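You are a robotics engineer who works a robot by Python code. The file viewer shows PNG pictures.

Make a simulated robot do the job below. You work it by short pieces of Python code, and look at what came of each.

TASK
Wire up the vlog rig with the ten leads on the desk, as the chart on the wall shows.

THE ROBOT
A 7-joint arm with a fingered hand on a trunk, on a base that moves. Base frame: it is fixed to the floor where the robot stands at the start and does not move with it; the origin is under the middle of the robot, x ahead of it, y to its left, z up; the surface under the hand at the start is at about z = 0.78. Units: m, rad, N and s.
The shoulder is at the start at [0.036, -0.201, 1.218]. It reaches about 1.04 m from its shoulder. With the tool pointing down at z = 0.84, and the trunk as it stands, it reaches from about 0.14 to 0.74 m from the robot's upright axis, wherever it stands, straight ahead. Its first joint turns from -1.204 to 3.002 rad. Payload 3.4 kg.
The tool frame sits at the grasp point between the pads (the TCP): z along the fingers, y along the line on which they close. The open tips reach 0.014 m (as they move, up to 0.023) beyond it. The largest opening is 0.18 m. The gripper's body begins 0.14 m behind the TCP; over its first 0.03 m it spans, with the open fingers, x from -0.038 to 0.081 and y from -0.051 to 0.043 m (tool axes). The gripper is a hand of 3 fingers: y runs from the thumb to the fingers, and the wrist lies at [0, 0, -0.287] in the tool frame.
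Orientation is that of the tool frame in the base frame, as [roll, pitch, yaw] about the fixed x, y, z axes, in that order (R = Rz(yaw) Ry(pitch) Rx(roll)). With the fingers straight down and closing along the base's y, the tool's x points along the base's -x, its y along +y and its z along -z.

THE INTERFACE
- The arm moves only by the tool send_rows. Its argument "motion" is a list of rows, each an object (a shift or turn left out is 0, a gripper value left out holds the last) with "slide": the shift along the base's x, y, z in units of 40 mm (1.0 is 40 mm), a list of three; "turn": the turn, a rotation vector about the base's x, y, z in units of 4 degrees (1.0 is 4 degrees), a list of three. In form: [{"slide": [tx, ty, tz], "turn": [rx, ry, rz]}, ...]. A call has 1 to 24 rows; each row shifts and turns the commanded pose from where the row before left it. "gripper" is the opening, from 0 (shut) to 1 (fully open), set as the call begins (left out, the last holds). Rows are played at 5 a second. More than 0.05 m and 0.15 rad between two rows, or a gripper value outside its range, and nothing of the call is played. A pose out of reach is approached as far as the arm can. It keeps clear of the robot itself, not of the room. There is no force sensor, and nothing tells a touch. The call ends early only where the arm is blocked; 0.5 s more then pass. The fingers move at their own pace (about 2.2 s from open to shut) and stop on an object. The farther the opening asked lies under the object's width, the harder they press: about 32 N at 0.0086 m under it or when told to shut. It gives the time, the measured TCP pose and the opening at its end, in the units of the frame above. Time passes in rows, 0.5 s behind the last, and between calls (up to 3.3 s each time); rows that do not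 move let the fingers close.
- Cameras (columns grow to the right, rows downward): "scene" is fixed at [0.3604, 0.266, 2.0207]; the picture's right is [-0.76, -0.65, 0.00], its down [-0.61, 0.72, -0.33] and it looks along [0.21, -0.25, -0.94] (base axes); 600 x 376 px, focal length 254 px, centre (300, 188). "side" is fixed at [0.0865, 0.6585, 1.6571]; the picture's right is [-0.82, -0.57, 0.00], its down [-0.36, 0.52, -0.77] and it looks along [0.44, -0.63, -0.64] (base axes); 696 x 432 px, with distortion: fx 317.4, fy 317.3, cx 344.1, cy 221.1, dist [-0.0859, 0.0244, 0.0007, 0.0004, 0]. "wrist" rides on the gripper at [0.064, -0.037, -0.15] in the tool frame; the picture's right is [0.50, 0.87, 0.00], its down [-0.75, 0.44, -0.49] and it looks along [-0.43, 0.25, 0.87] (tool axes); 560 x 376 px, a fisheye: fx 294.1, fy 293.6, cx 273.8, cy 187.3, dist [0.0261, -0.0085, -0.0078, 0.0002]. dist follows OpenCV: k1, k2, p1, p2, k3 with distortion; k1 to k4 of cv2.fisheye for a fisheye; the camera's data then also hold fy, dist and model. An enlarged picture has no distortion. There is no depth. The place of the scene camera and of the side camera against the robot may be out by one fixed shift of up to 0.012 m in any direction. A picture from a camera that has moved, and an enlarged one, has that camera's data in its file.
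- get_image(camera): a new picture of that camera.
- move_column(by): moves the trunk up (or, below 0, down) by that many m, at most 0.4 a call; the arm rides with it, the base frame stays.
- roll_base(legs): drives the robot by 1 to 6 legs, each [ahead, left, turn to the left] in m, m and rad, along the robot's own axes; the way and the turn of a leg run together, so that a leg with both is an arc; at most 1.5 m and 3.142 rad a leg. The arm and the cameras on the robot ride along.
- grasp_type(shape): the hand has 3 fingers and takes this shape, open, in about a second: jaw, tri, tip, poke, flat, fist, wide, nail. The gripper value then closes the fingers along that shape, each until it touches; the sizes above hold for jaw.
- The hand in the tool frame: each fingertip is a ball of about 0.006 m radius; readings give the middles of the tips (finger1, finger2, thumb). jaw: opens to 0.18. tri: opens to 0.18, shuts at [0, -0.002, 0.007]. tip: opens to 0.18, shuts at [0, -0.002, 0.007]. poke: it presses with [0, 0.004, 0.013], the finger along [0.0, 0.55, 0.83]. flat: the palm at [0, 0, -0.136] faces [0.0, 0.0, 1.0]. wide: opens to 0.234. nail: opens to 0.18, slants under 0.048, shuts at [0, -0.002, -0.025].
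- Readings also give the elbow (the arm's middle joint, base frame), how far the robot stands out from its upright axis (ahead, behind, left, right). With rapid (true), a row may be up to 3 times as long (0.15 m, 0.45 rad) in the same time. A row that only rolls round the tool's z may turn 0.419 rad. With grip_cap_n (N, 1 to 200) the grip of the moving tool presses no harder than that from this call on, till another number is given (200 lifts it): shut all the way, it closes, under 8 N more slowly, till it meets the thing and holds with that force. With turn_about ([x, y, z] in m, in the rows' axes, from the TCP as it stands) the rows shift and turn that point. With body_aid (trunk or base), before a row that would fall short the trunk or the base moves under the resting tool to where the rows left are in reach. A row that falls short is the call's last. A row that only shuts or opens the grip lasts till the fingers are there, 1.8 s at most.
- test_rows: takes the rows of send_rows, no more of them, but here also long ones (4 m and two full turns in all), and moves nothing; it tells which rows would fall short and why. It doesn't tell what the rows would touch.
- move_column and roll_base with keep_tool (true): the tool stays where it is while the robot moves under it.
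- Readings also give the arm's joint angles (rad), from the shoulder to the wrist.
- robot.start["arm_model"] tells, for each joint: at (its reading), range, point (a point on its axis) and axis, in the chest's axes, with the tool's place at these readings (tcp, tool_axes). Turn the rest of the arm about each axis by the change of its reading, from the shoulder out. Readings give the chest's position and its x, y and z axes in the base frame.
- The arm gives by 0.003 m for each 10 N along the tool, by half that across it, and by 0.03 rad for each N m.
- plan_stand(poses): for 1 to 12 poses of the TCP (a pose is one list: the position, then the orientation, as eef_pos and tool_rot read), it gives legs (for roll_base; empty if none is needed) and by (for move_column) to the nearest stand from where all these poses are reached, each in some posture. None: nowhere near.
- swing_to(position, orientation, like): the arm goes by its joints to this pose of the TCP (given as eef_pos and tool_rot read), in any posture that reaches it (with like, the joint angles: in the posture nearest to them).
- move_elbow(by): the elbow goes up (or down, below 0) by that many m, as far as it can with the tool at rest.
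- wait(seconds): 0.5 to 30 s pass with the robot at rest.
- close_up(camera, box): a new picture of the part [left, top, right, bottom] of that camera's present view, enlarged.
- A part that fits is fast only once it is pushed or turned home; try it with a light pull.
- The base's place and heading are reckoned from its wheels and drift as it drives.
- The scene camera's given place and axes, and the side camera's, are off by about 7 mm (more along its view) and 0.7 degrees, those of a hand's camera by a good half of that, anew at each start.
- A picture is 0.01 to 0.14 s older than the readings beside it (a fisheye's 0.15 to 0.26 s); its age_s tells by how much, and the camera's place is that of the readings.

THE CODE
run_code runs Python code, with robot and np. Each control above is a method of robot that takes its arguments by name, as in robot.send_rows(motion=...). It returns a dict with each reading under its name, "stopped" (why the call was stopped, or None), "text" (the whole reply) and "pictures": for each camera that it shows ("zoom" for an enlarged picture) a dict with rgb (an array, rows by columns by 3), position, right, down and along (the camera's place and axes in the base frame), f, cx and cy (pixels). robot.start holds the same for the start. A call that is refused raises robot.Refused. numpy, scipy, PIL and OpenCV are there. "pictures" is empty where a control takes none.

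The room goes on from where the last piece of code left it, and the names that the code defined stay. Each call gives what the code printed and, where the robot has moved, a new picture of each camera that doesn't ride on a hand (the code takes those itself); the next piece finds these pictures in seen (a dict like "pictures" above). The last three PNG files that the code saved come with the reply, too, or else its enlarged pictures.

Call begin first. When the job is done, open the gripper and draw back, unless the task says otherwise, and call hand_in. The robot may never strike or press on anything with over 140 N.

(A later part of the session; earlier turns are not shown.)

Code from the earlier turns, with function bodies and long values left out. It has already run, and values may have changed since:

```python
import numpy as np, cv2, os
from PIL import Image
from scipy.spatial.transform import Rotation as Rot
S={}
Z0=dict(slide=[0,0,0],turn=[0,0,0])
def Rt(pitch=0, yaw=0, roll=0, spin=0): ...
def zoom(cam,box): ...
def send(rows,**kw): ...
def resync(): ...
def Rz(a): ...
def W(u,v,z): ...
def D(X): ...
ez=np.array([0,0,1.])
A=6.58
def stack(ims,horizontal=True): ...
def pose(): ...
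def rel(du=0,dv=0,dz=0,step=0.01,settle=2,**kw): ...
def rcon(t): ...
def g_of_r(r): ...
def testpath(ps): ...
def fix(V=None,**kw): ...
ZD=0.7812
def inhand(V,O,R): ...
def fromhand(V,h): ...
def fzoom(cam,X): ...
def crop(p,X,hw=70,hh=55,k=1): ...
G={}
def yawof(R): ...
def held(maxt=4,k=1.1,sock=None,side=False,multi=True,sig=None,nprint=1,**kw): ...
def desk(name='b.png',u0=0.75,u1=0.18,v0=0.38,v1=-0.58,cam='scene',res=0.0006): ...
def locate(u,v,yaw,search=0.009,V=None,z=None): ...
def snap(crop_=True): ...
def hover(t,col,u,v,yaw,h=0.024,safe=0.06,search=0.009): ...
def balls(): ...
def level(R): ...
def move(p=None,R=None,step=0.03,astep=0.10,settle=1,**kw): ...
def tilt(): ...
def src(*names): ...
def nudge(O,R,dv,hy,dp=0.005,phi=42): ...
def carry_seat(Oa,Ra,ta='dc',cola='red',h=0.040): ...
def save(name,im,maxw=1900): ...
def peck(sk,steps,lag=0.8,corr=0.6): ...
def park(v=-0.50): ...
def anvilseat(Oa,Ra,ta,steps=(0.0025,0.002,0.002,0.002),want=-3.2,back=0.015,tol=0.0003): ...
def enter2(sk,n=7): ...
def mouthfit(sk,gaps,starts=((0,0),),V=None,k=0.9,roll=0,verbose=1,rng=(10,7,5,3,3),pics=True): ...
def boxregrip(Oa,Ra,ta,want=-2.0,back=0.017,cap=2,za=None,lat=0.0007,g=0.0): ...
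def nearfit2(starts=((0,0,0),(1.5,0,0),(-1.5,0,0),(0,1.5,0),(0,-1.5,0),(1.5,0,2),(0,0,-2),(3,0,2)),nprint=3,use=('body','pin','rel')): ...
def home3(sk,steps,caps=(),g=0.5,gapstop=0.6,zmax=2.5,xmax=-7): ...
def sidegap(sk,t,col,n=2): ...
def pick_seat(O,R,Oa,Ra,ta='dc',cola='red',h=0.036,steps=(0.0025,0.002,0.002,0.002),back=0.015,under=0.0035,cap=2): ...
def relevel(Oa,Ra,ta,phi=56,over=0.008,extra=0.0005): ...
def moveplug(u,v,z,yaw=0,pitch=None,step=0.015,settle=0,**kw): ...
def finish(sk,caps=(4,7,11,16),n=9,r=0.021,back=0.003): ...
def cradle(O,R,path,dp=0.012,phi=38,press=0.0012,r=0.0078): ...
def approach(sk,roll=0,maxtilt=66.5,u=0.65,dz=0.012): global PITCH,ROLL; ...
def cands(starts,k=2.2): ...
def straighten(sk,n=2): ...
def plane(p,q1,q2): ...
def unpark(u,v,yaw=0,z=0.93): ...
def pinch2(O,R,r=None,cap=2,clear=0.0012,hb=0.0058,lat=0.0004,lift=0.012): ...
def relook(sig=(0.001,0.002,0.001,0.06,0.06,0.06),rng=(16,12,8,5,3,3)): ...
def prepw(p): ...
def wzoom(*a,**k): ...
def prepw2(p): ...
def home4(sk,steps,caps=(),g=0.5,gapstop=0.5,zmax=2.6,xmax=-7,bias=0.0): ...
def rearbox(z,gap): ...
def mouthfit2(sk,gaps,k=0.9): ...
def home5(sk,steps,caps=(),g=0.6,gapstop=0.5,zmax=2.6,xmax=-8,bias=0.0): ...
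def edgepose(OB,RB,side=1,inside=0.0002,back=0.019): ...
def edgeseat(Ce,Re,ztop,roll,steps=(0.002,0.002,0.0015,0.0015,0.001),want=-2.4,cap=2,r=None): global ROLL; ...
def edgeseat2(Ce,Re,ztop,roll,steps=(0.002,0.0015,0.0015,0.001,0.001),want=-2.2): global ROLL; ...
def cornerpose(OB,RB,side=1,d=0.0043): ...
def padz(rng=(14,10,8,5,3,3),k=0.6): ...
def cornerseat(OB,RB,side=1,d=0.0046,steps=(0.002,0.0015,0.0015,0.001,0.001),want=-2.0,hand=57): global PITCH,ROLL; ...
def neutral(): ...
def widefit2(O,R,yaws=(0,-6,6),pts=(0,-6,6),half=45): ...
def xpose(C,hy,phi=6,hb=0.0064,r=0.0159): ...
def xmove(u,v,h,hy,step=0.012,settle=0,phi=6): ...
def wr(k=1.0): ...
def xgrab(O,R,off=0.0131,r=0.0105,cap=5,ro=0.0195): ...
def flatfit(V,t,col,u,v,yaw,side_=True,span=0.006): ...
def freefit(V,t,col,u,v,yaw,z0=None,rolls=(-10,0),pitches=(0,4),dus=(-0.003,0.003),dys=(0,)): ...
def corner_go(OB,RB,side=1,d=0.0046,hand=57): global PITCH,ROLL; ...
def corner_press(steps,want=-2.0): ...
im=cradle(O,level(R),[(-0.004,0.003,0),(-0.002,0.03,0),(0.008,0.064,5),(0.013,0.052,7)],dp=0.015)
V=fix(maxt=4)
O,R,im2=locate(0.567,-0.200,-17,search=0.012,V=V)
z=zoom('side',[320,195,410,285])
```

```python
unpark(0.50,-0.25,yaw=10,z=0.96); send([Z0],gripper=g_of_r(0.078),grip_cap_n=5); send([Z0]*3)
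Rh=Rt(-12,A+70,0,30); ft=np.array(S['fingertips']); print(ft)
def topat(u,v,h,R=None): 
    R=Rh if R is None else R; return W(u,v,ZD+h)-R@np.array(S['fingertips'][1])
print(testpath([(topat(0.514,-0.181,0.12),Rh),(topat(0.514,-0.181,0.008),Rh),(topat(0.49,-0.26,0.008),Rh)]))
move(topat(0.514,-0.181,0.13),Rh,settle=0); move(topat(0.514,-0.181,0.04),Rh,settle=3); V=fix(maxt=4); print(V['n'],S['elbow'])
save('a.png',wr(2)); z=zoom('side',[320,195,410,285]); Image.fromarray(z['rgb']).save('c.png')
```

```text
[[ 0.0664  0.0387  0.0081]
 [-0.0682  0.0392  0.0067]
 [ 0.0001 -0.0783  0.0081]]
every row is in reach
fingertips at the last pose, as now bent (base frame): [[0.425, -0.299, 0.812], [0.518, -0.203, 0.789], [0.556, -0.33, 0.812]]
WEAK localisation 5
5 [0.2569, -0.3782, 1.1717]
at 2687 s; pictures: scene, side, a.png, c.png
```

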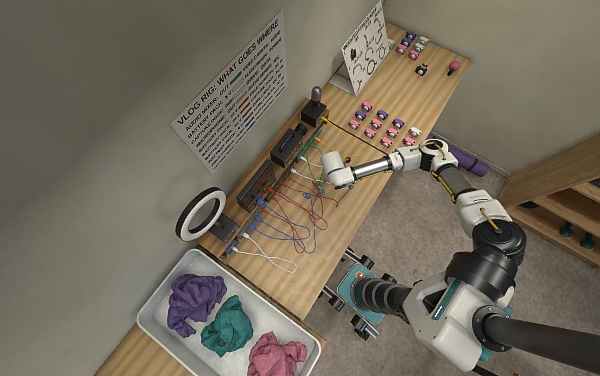

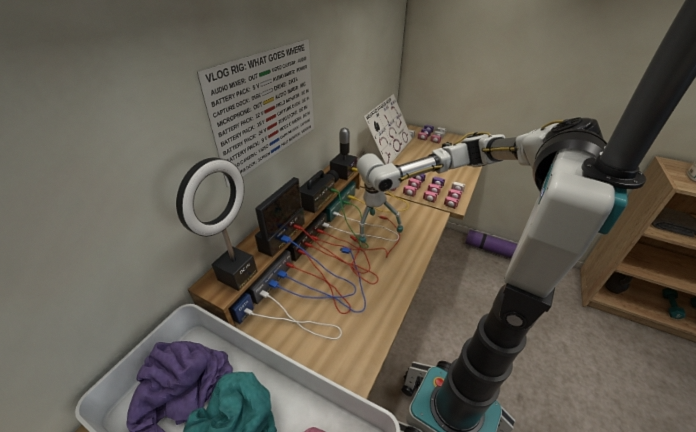

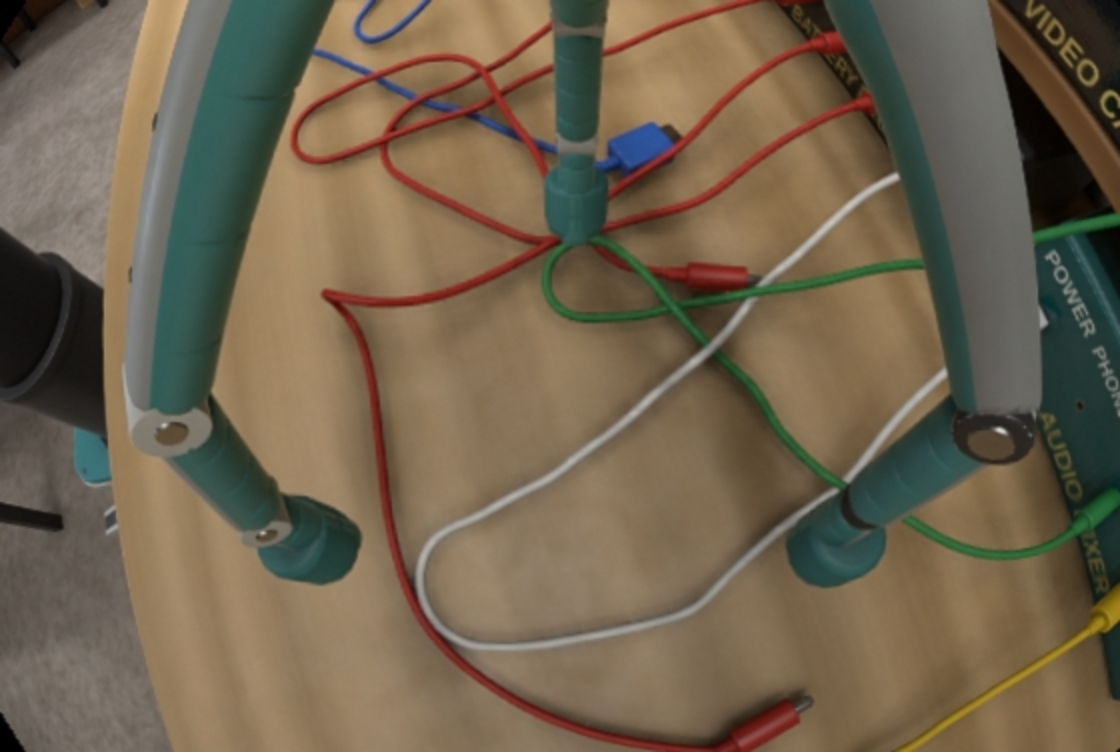

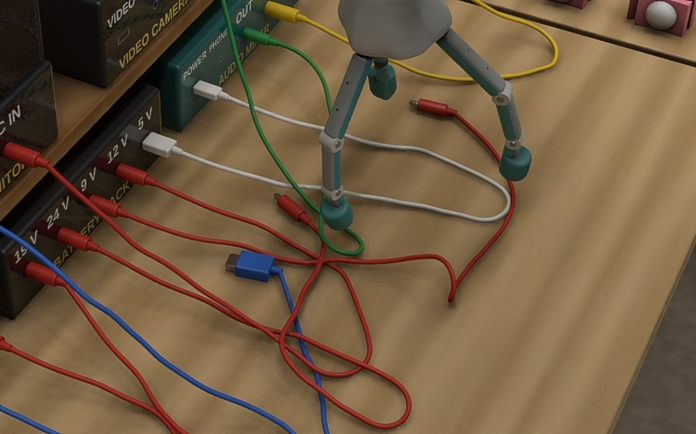

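```python
resync(); move(topat(0.514,-0.184,0.02),Rh,step=0.008,settle=2); w1=wr(2)[100:450,380:800]
move(topat(0.514,-0.186,0.0095),Rh,step=0.004,settle=2); w2=wr(2)[100:450,380:800]
z=zoom('side',[340,220,390,270]); save('a.png',stack([w1,w2,z['rgb']]))
p,R_=pose(); print(D(p+R_@np.array(S['fingertips'][1]))-[0,0,ZD])
```

```text
[ 0.5133 -0.186   0.0095]
at 2690 s; pictures: scene, side, a.png
```

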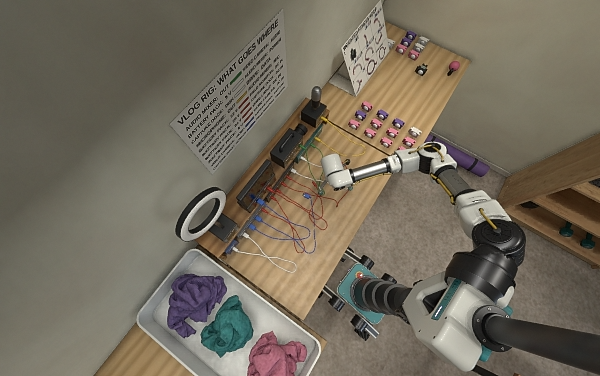

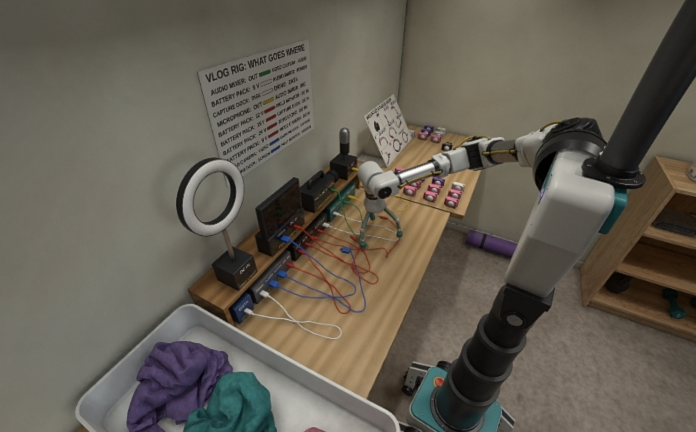

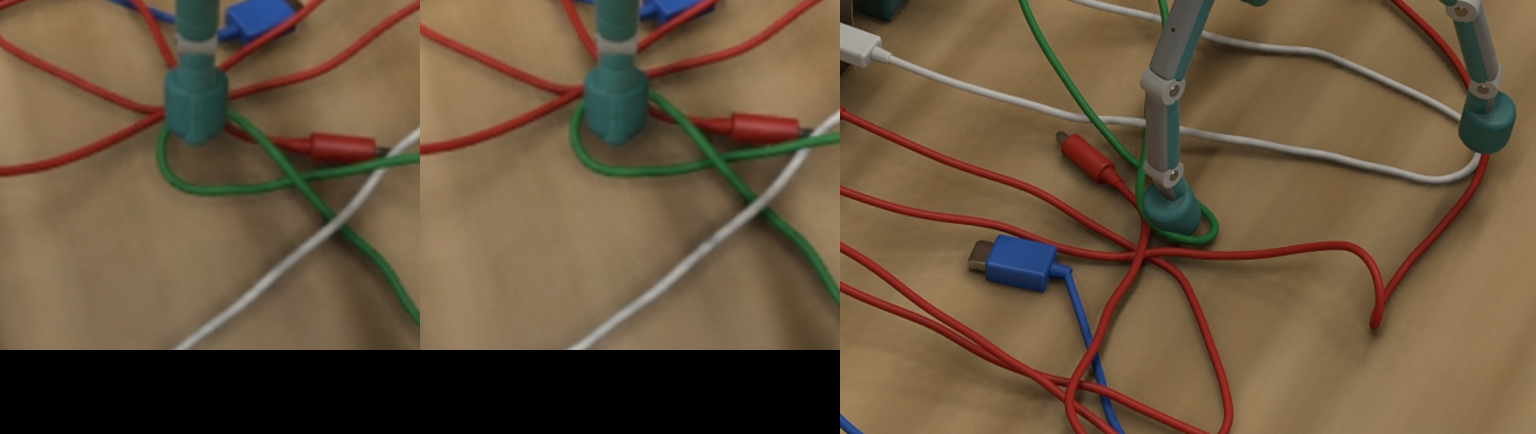

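```python
move(topat(0.510,-0.190,0.0072),Rh,step=0.003,settle=0); move(topat(0.492,-0.225,0.0072),Rh,step=0.006,settle=1); w1=wr(2)[60:500,330:850]
move(topat(0.478,-0.268,0.0072),Rh,step=0.006,settle=2); w2=wr(2)[60:500,330:850]
save('a.png',stack([w1,w2])); z=zoom('side',[320,195,410,285]); Image.fromarray(z['rgb']).save('c.png')
```

```text
at 2694 s; pictures: scene, side, a.png, c.png
```

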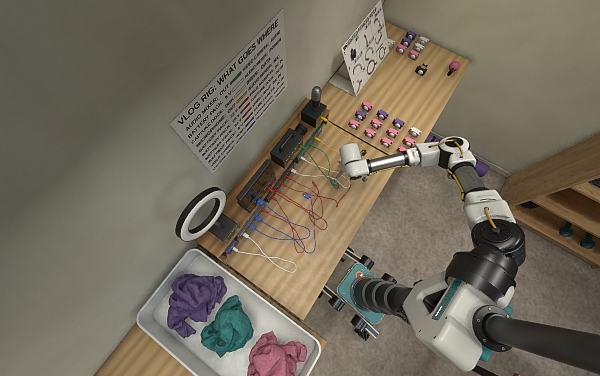

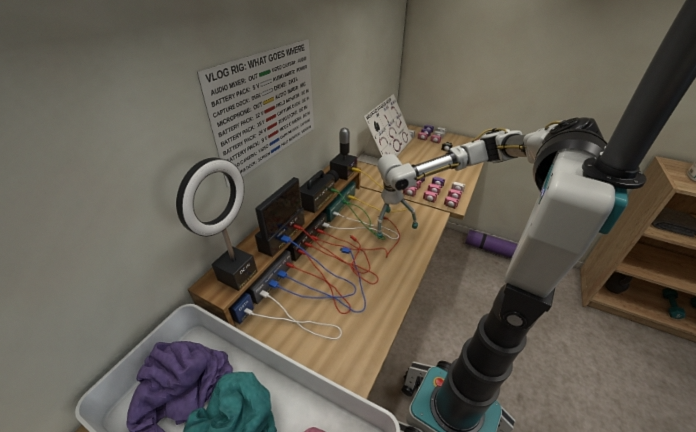

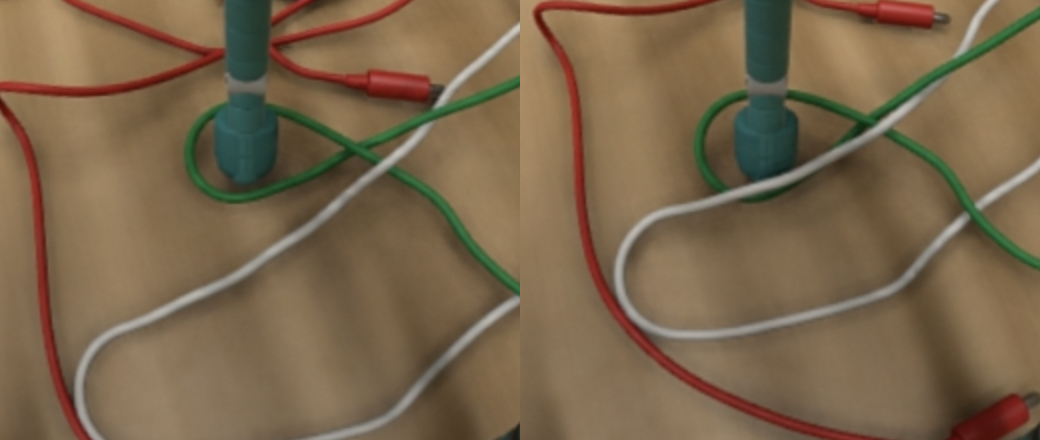

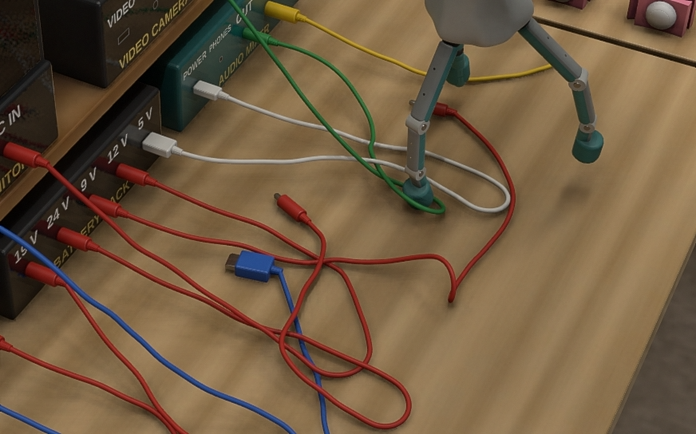

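```python
move(topat(0.474,-0.288,0.0072),Rh,step=0.006,settle=1); move(topat(0.474,-0.278,0.009),Rh,step=0.004,settle=0); move(topat(0.474,-0.272,0.03),Rh,step=0.006,settle=1); w=wr(1.2)
move(topat(0.474,-0.25,0.13),Rh,step=0.025,settle=0); send([Z0],gripper=g_of_r(0.02),grip_cap_n=5)
move(W(0.54,-0.2,0.93),Rt(20,A+20,0,30),settle=0); move(W(0.55,-0.195,0.90),Rt(55,A-23,0,30),settle=1); print(S['elbow']); fix(maxt=4)
O,R,im=hover('dc','red',0.582,-0.207,-23.6,search=0.006); save('a.png',stack([im,wr(1.5)])); save('b.png',w)
```

```text
[0.1304, -0.3553, 1.0522]
 coarse [ 581.9 -207.7  -23.4] -0.9
 fit 0body:123/126 0rel:38/41 sd [0.44 0.21 0.14 0.01 0.17 0.1 ]
O [ 581.7 -207.6  787.3] yaw -23.6 pitch(up) 0.4 roll 0.0
at 2711 s; pictures: scene, side, a.png, b.png
```

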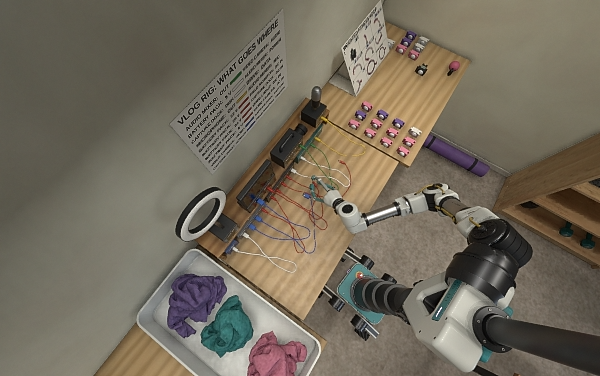

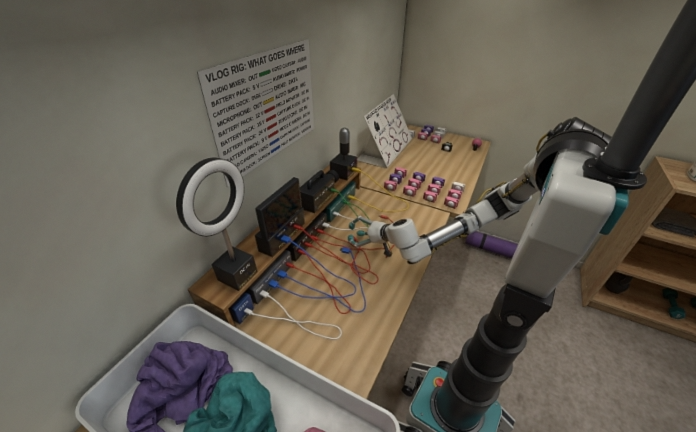

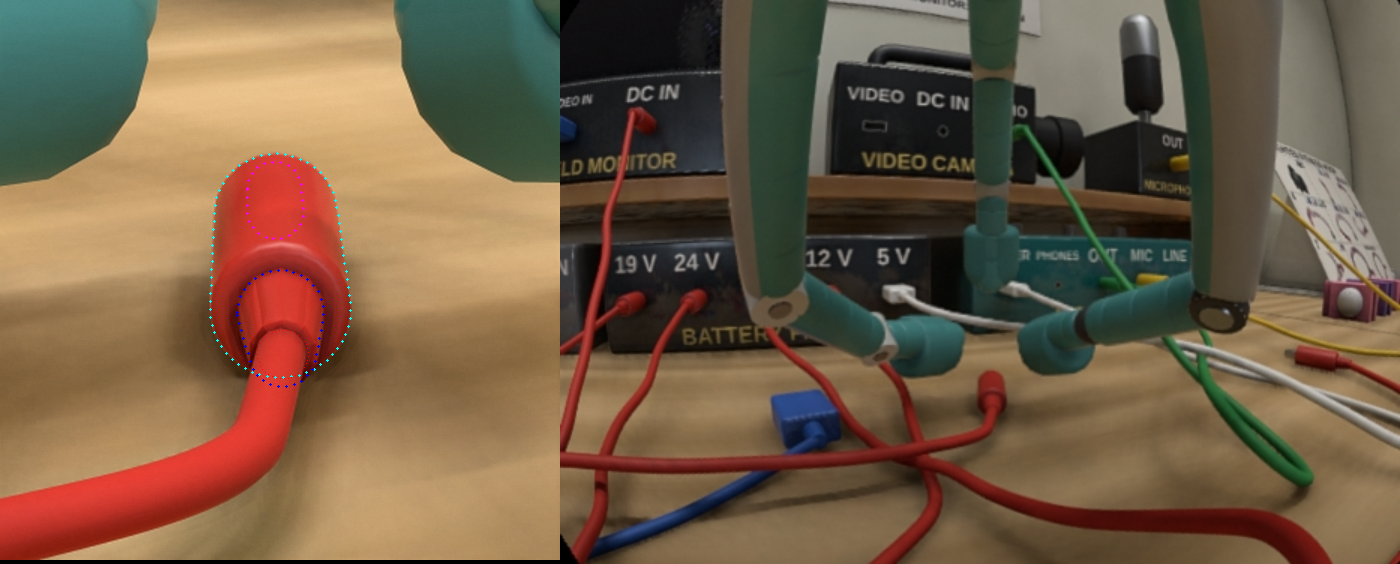

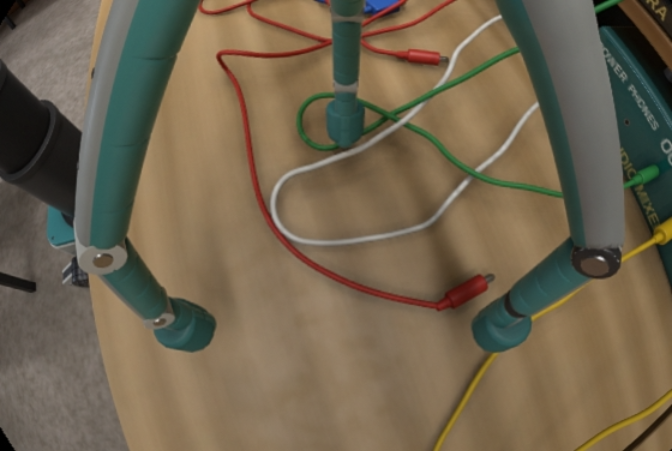

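```python
im=pinch2(O,R,hb=0.0054,lat=0.0003,r=rcon('dc')-0.0027,cap=6,lift=0.008); save('a.png',im)
a=padz(); save('b.png',a)
```

```text
servo [ 0.41  0.17 -0.01] [-0.19 -0.18 -0.14] 75
 servo [-0.28 -0.02 -0.  ] [ 0.28  0.11 -0.15] 74
 down (array([-0.49, -0.43,  0.96]), array([-0.18, -0.22,  0.32])) [15.  16.  14.2]
 fit 0body:131/131 0rel:48/50 sd [0.39 0.18 0.07 0.01 0.14 0.09]
O [ 581.4 -208.6  787.1] yaw -24.1 pitch(up) 0.3 roll 0.0
 fit 0body:31/32 0rel:42/45 sd [0.54 0.25 0.13 0.01 0.27 0.24]
balls in plug frame [[-19.6, 11.1, 3.2], [-15.0, 0.7, 10.9], [-19.1, -9.1, 0.1]]
[11.2  5.8 10.9] [-0.32 -0.11 -1.06]
2720.4 sc 103 O [ 581.9 -210.5  795.2] yaw -29.5 pitch(up) -1.2 roll -0.0 [10.3  5.5 10.9] n 77
balls in plug frame [[-19.2, 10.2, 2.6], [-15.3, 0.7, 11.3], [-19.0, -8.8, 0.7]]
2720.4 O [ 582.1 -210.5  795.1] yaw -29.4 pitch(up) -1.1 roll -0.0 pads z 2.6 0.7 x -19.3 top z 11.4 [10.3  5.5 10.9]
at 2720 s; pictures: scene, side, a.png, b.png
```

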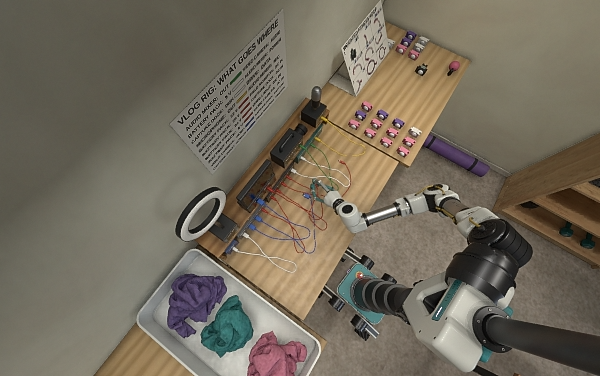

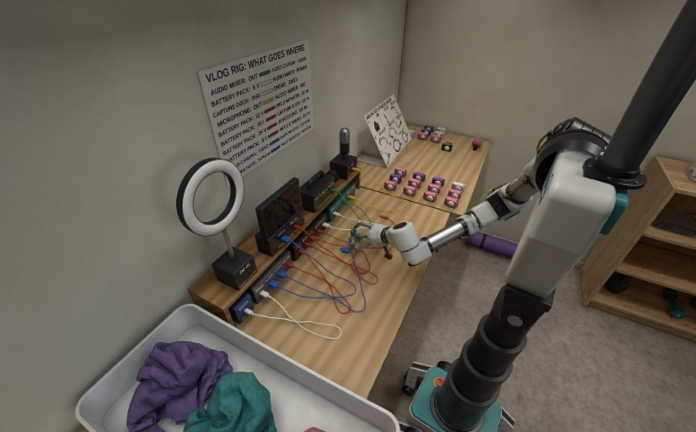

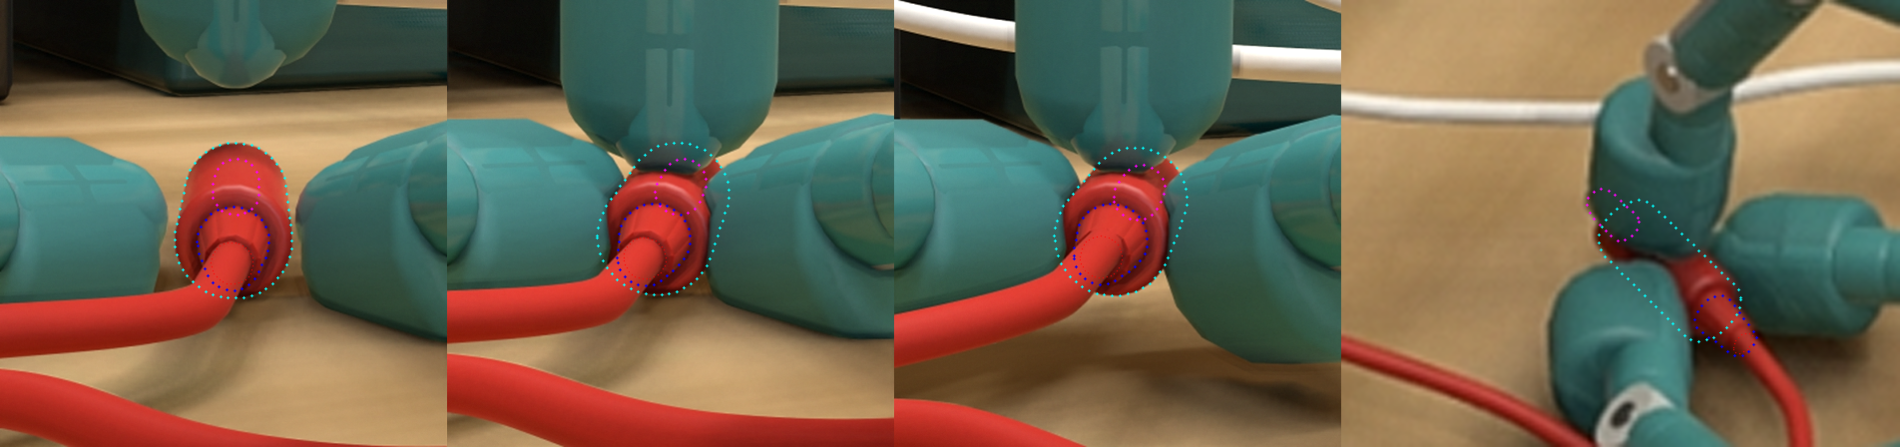

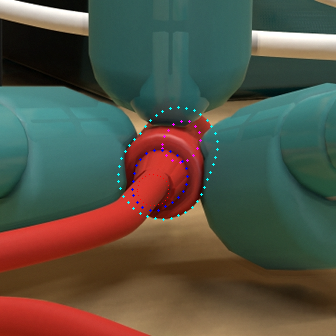

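```python
ROLL=0;PITCH=-1
moveplug(0.578,-0.205,ZD+0.03,-20,step=0.008,settle=1); a=padz()
if a is not None:
    moveplug(0.565,-0.165,ZD+0.036,15,step=0.01,settle=1); a2=padz()
    moveplug(0.560,-0.140,ZD+0.040,46,step=0.01,settle=2); a3=padz(); print(S['elbow'],S['joint angles'])
    OB,RB,b=freefit(G['V'],'hdmi','blue',0.582,-0.124,8,z0=ZD+0.0065,rolls=(-5,0),pitches=(0,),dys=(-4,4)); save('a.png',stack([a,a2,a3])); save('b.png',b)
```

```text
2721.5 O [ 578.1 -206.4  810.2] yaw -21.6 pitch(up) -1.1 roll -0.0 pads z 2.7 0.8 x -19.5 top z 11.4 [10.3  5.5 10.9]
2724.4 O [ 564.7 -164.5  818.7] yaw 15.2 pitch(up) -0.5 roll -0.0 pads z 2.9 0.9 x -19.6 top z 11.6 [10.3  5.5 10.9]
2726.7 O [ 560.4 -140.2  821. ] yaw 45.3 pitch(up) 0.5 roll 0.2 pads z 3.1 1.2 x -19.7 top z 11.7 [10.3  5.5 10.9]
[0.1667, -0.4463, 1.1788] [0.735, 1.021, -1.508, 1.487, -0.426, 0.353, 0.237]
570 O [ 579.4 -123.7  786.7] yaw 11.0 pitch(up) 0.1 roll -0.4
567 O [ 579.4 -123.7  786.7] yaw 10.9 pitch(up) 0.1 roll -0.4
566 O [ 579.4 -123.7  786.7] yaw 11.0 pitch(up) 0.0 roll -0.4
at 2727 s; pictures: scene, side, a.png, b.png
```

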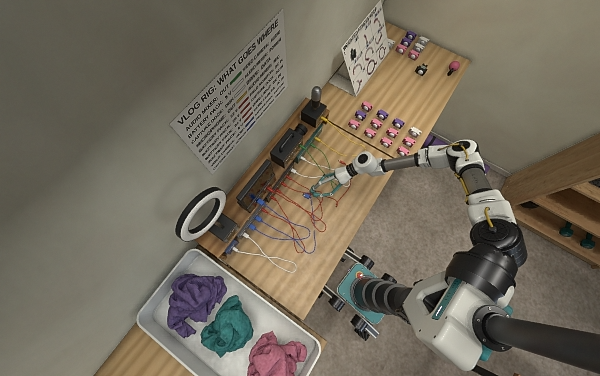

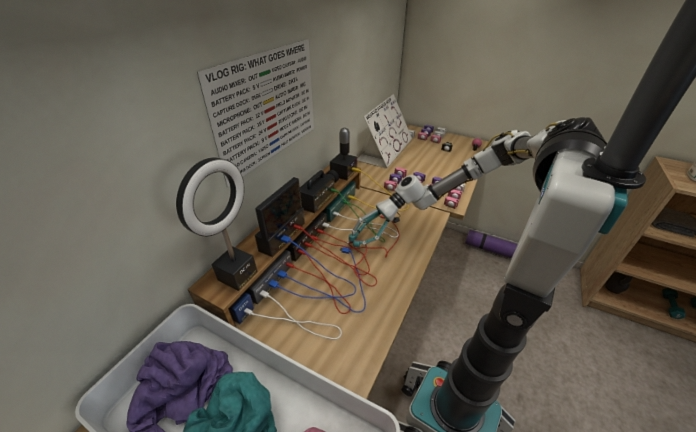

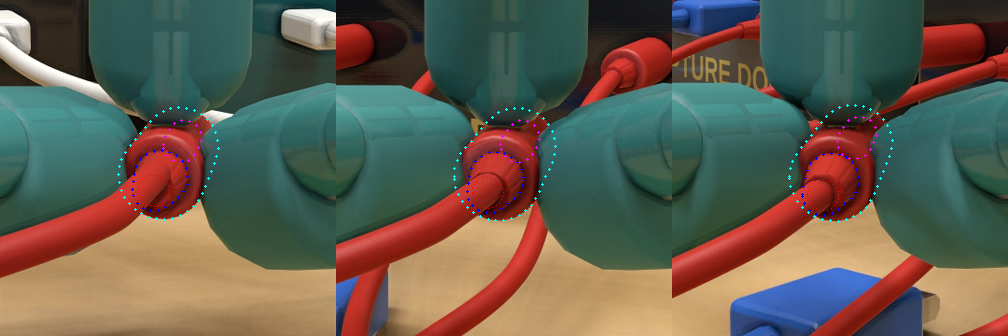

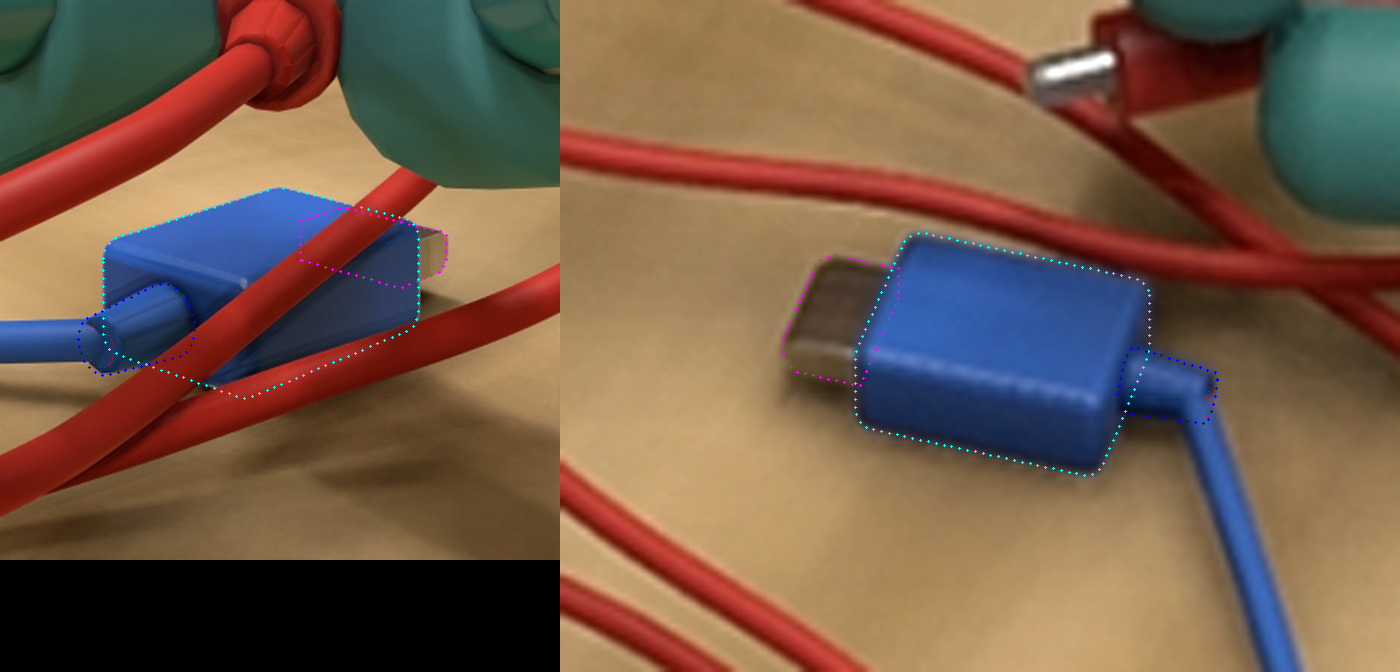

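```python
Rl=Rz(A+yawof(RB)); OBf=OB.copy(); OBf[2]=ZD+0.0058
im=corner_go(OBf,Rl,side=-1); 
zs=crop(fzoom('side',OBf),OBf,90,70); save('a.png',stack([im,cv2.resize(zs['rgb'],None,fx=4,fy=4,interpolation=cv2.INTER_CUBIC)]))
```

```text
PITCH 2.6 yaw 56.0 [ 0.5677 -0.1191  0.787 ]
  ax 1.15 lat -0.25 h 5.44
  ax 0.64 lat 0.55 h 5.02
  ax -0.23 lat -0.07 h 5.14
2730.8 sides [10.3 10.2] top 6.5 z [7.  6.2 7.1] 0.0118
2732.3 O [ 566.5 -118.5  800.8] yaw 58.0 pitch(up) 2.6 roll 0.1 pads z 3.6 2.1 x -19.9 top z 12.1 [10.3  6.5 10.2]
[-0.177   0.6546  0.8922]
2732.3 sides [10.3 10.2] top 6.5 z [7.  6.2 7.1] 0.0118
at 2732 s; pictures: scene, side, a.png
```

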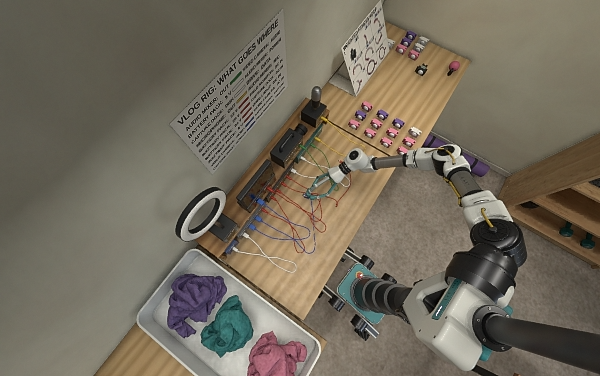

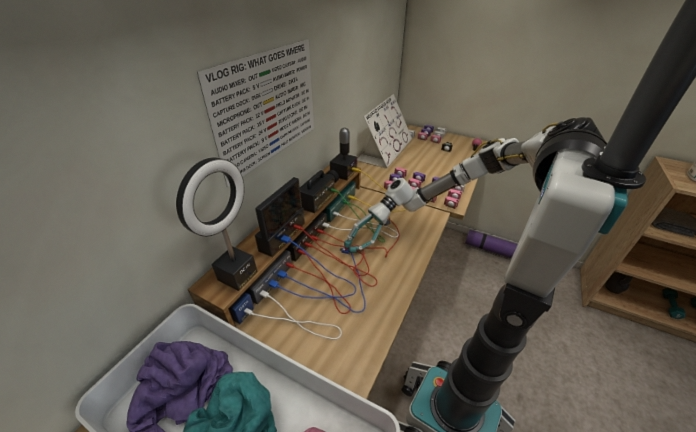

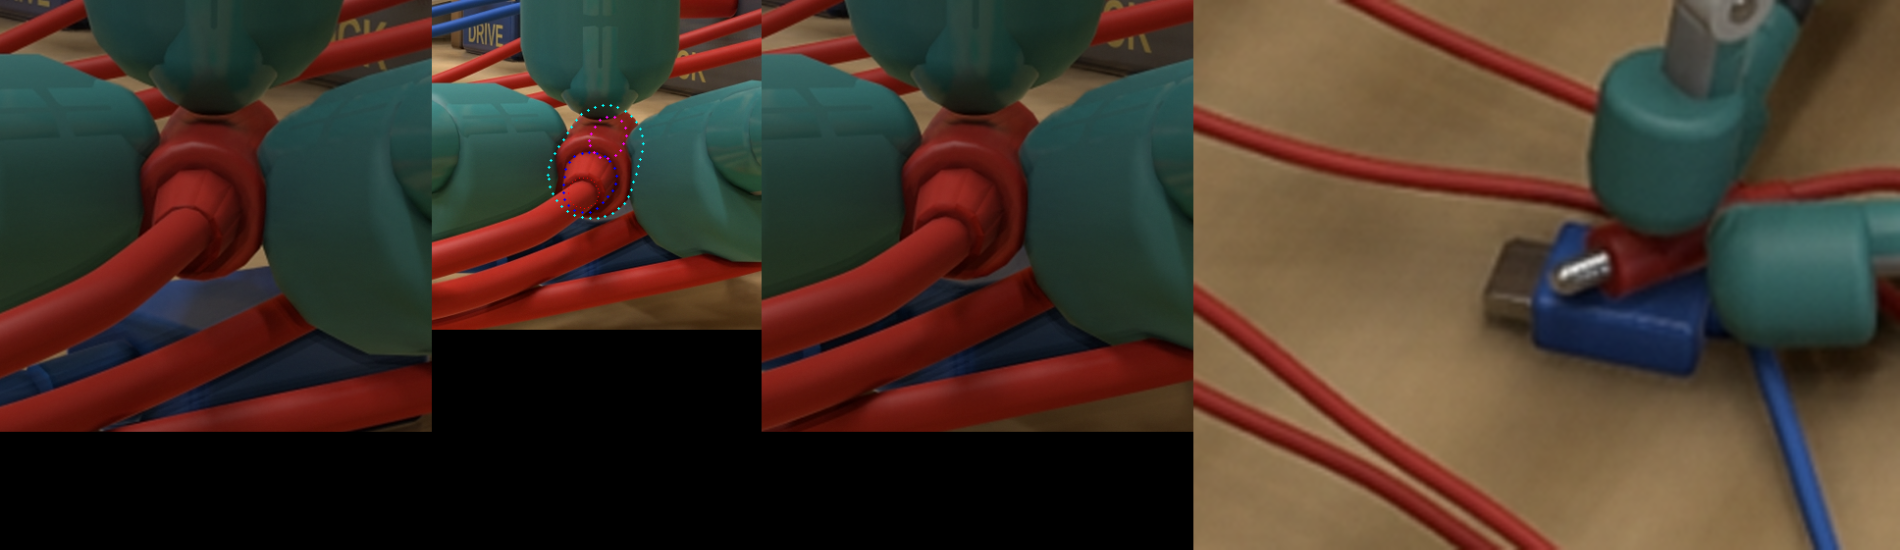

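```python
rel(dz=-0.002,step=0.001,settle=1); padz()
send([Z0],gripper=g_of_r(rcon('dc')-0.0031),grip_cap_n=2); send([Z0]*2); s0=snap()
im=corner_press((0.0015,0.0015,0.0012,0.0012),want=-1.8); save('a.png',stack([s0,im])[:,-1760:])
```

```text
2733.2 O [ 566.9 -118.9  799.1] yaw 57.6 pitch(up) 1.4 roll 0.1 pads z 4.2 1.7 x -20.1 top z 11.7 [11.   6.5 10.2]
2733.9 sides [11.  10.2] top 6.5 z [5.9 6.2 7.1] 0.0114
2734.8 O [ 566.7 -118.9  798.7] yaw 57.8 pitch(up) 0.4 roll 0.1 pads z 4.4 0.7 x -19.6 top z 11.9 [10.8  7.6 10.2]
  ax -0.42 lat 0.32 h -0.46
2734.8 sides [10.8 10.2] top 7.6 z [6.1 5.8 7.1] 0.0111
2735.7 O [ 567.  -119.5  798.7] yaw 57.7 pitch(up) 0.3 roll 0.1 pads z 3.1 -0.7 x -19.5 top z 11.3 [11.5  8.8 10.2]
  ax -0.77 lat -0.22 h -0.37
2735.7 sides [11.5 10.2] top 8.7 z [5.9 6.1 7.1] 0.0112
2736.6 O [ 566.9 -119.3  798.7] yaw 57.7 pitch(up) 0.4 roll 0.1 pads z 2.5 -1.4 x -19.5 top z 10.6 [11.   8.8 10.2]
  ax -0.65 lat -0.10 h -0.43
2736.6 sides [11.  10.2] top 8.7 z [6.3 6.1 7.1] 0.0116
2737.6 O [ 566.7 -119.2  798.8] yaw 57.7 pitch(up) 0.6 roll 0.1 pads z 2.1 -1.8 x -19.4 top z 10.2 [11.   8.8 10.2]
  ax -0.66 lat 0.19 h -0.40
2737.6 sides [11.  10.2] top 8.7 z [6.3 6.1 7.1] 0.0117
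at 2738 s; pictures: scene, side, a.png
```

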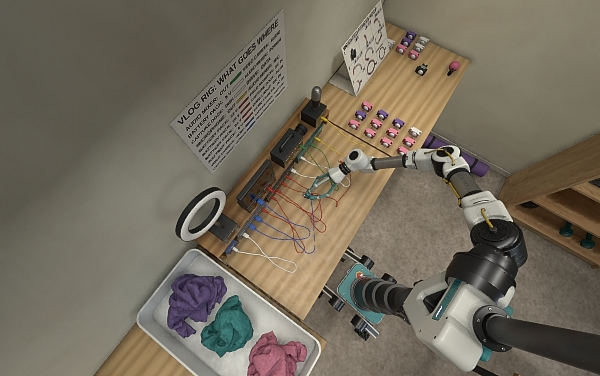

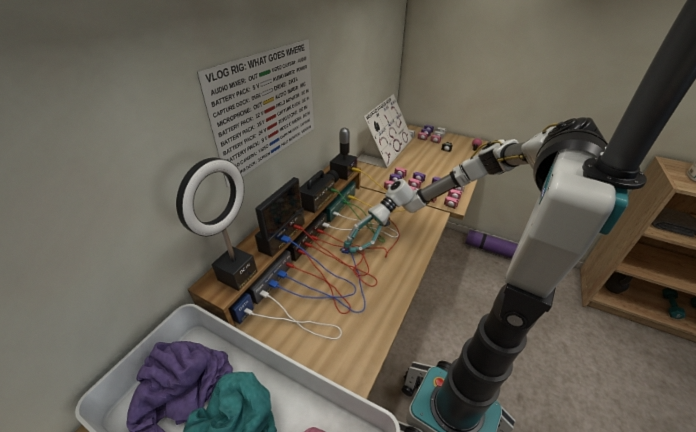

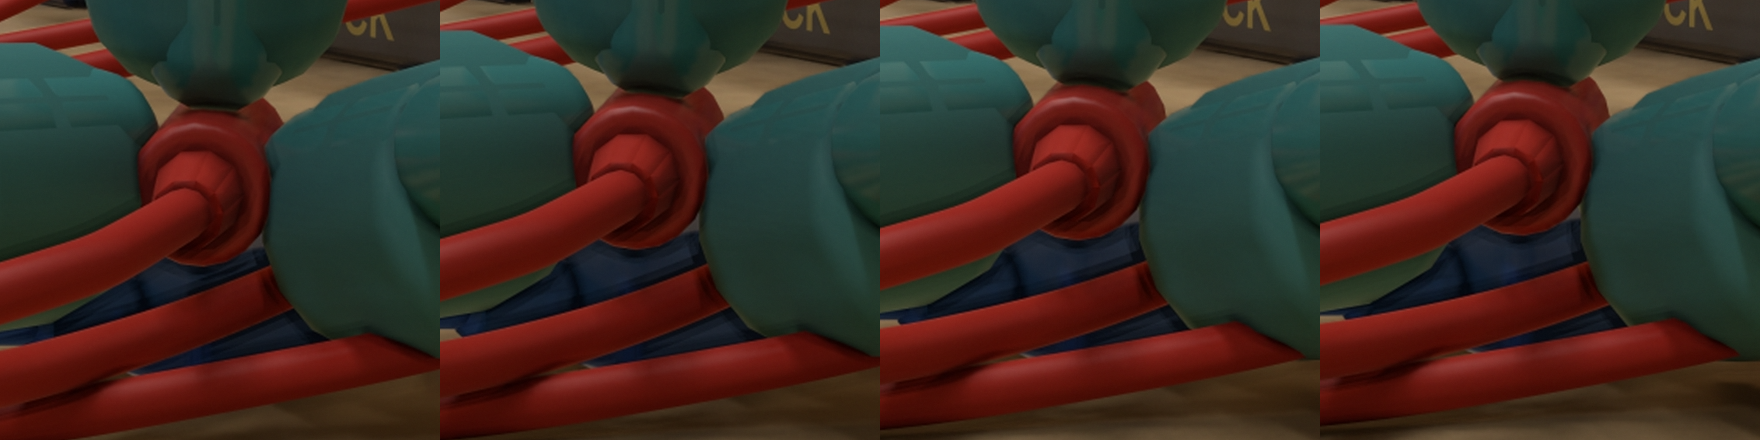

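```python
im=corner_press((0.0012,0.0012,0.0012,0.001),want=-1.8); save('a.png',im); print(tilt())
```

```text
2738.5 O [ 566.9 -119.3  798.8] yaw 58.1 pitch(up) 0.4 roll 0.1 pads z 1.0 -3.0 x -19.4 top z 10.0 [11.  10.1 10.2]
  ax -0.67 lat -0.16 h -0.39
2738.5 sides [11.  10.2] top 10.1 z [6.3 6.4 7.1] 0.012
2739.8 O [ 566.8 -119.2  798.7] yaw 58.3 pitch(up) 0.3 roll 0.1 pads z 0.3 -3.7 x -19.6 top z 10.8 [11.  11.5 10.2]
  ax -0.63 lat -0.18 h -0.42
2739.8 sides [11.  10.2] top 11.5 z [6.3 5.8 7.1] 0.0121
2740.7 O [ 567.  -118.8  798.6] yaw 59.6 pitch(up) 0.2 roll 0.1 pads z -0.8 -4.3 x -20.4 top z 10.6 [10.6 12.2 10.2]
  ax -0.17 lat -0.48 h -0.47
2740.7 sides [10.6 10.2] top 12.2 z [5.7 6.4 7.1] 0.0119
57.39898550388197
at 2741 s; pictures: scene, side, a.png
```

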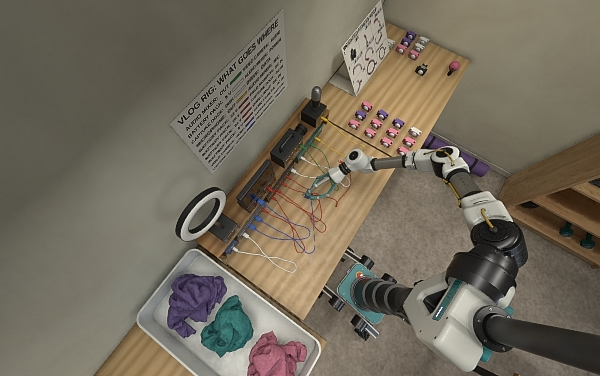

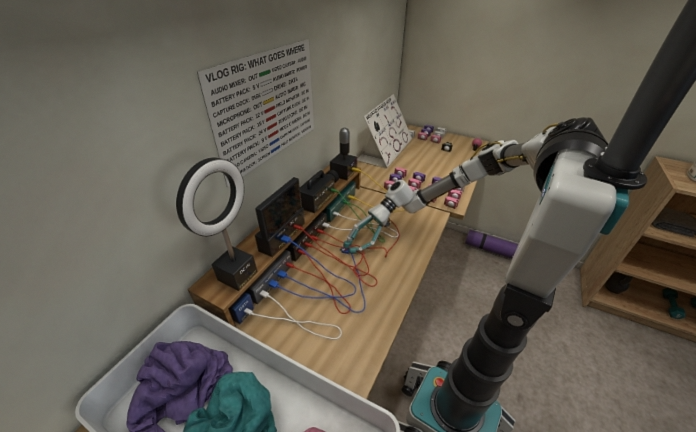

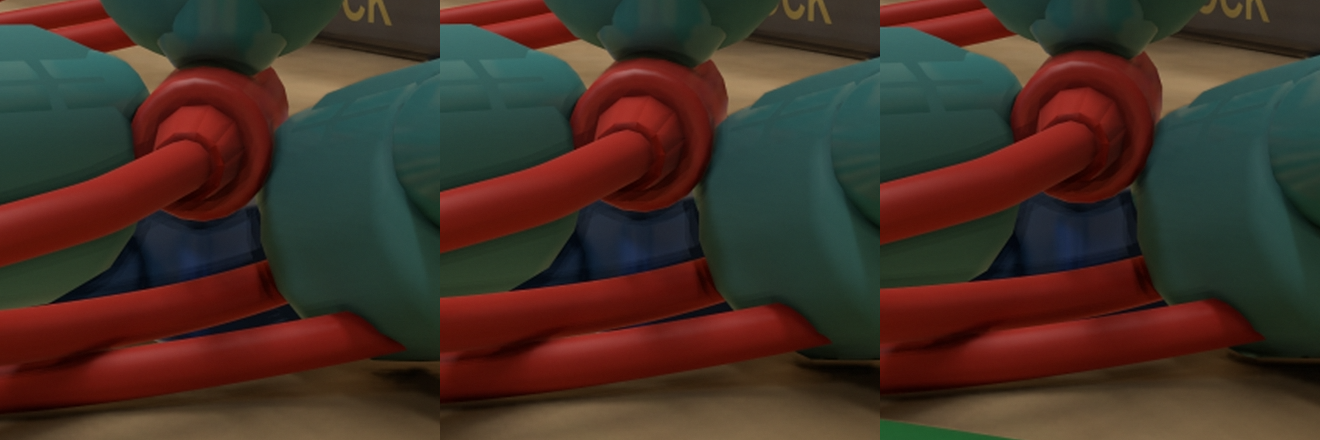

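```python
PITCH=0
send([Z0]*2,grip_cap_n=3)
rel(dz=0.006,step=0.002,settle=0); rel(dz=0.02,step=0.005,settle=3); d=held(side=True); balls(); save('a.png',d); print(tilt()); save('b.png',wr(1.5))
```

```text
2744.2 sc 163 O [ 567.6 -118.3  816.4] yaw 58.6 pitch(up) -8.7 roll 0.0 [11.6  9.5 12.4] n 57
balls in plug frame [[-20.9, 10.8, -2.6], [-15.7, 0.8, 10.1], [-20.0, -11.2, -3.9]]
65.98271626489536
at 2744 s; pictures: scene, side, a.png, b.png
```

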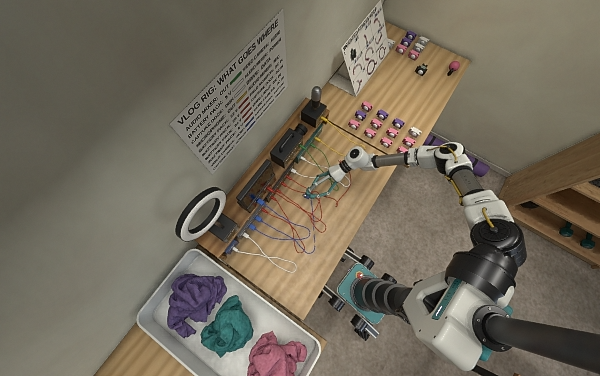

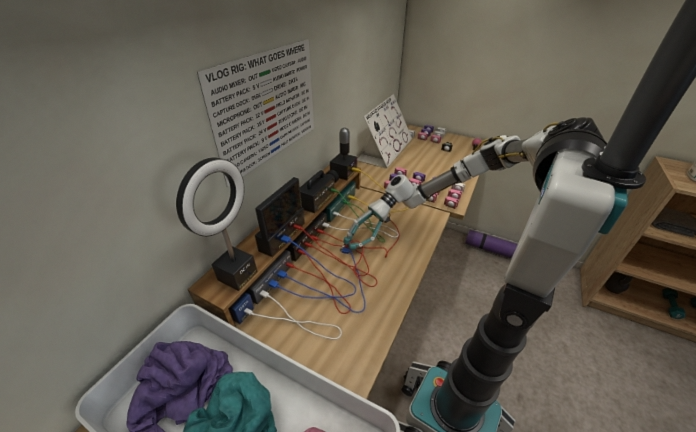

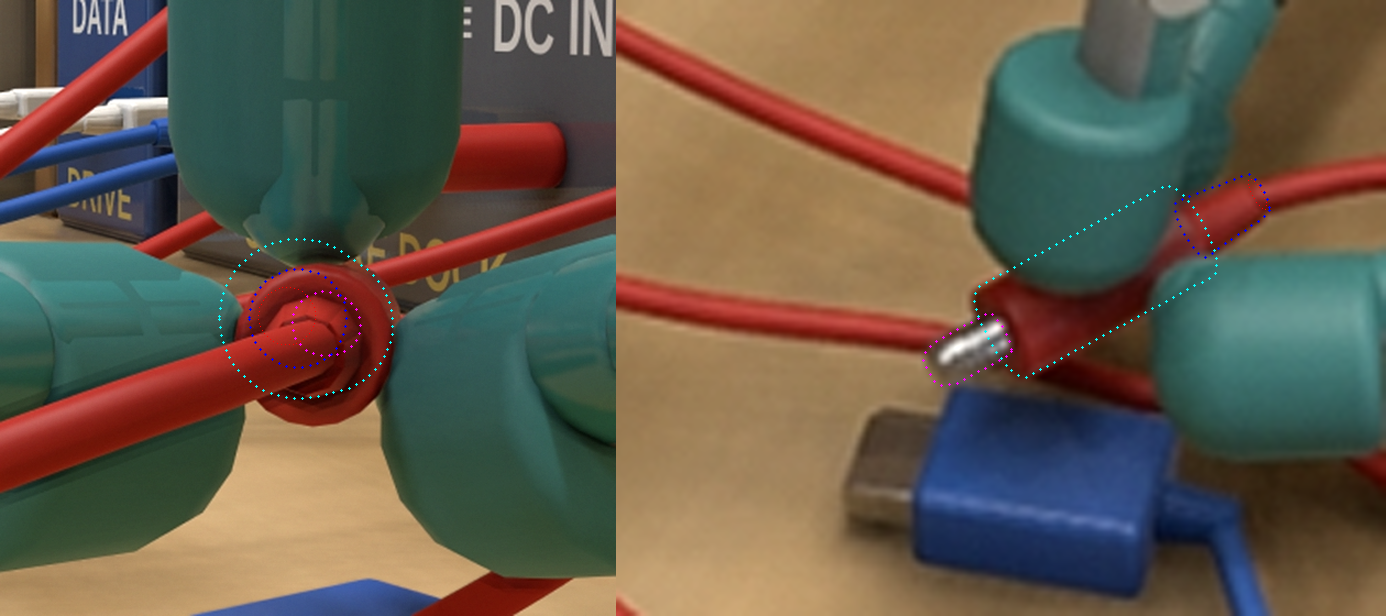

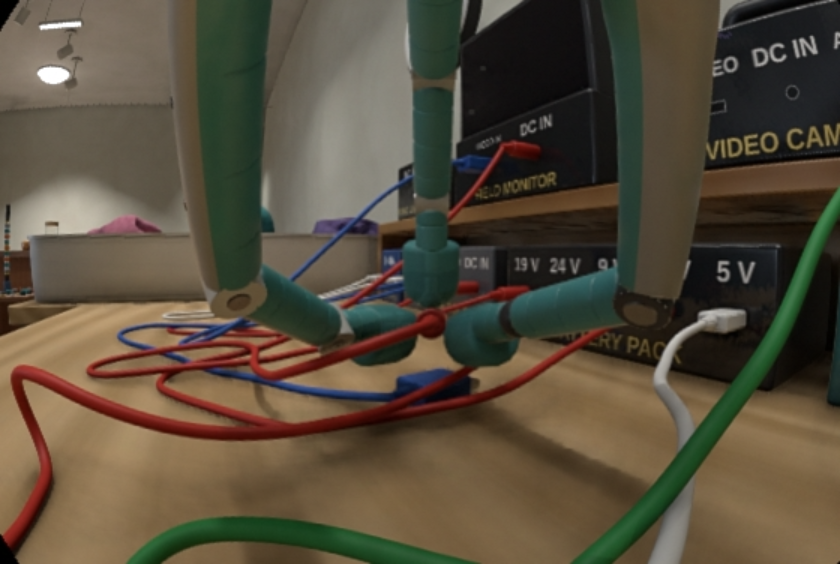

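```python
V=G['V']; O,R=fromhand(V,G['H']); R2=R@Rot.from_euler('yz',[-2,2],degrees=True).as_matrix(); G['H']=inhand(V,O-ez*0.0006-R[:,1]*0.0002,R2)
a=padz(); PITCH=-6
moveplug(0.565,-0.125,ZD+0.07,35,step=0.012); moveplug(0.57,-0.12,0.885,15,step=0.012,settle=2); b=padz(); save('a.png',stack([a,b,wr(1.2)])); print(tilt())
```

```text
2744.2 O [ 567.9 -119.6  815.8] yaw 59.2 pitch(up) -5.5 roll 0.2 pads z -0.9 -2.2 x -19.7 top z 11.5 [11.6  9.5 12.4]
2748.7 O [ 571.5 -117.   884.6] yaw 17.7 pitch(up) -7.4 roll -0.0 pads z -1.0 -2.3 x -20.1 top z 10.6 [11.6  8.6 12.4]
64.25565557238811
at 2749 s; pictures: scene, side, a.png
```

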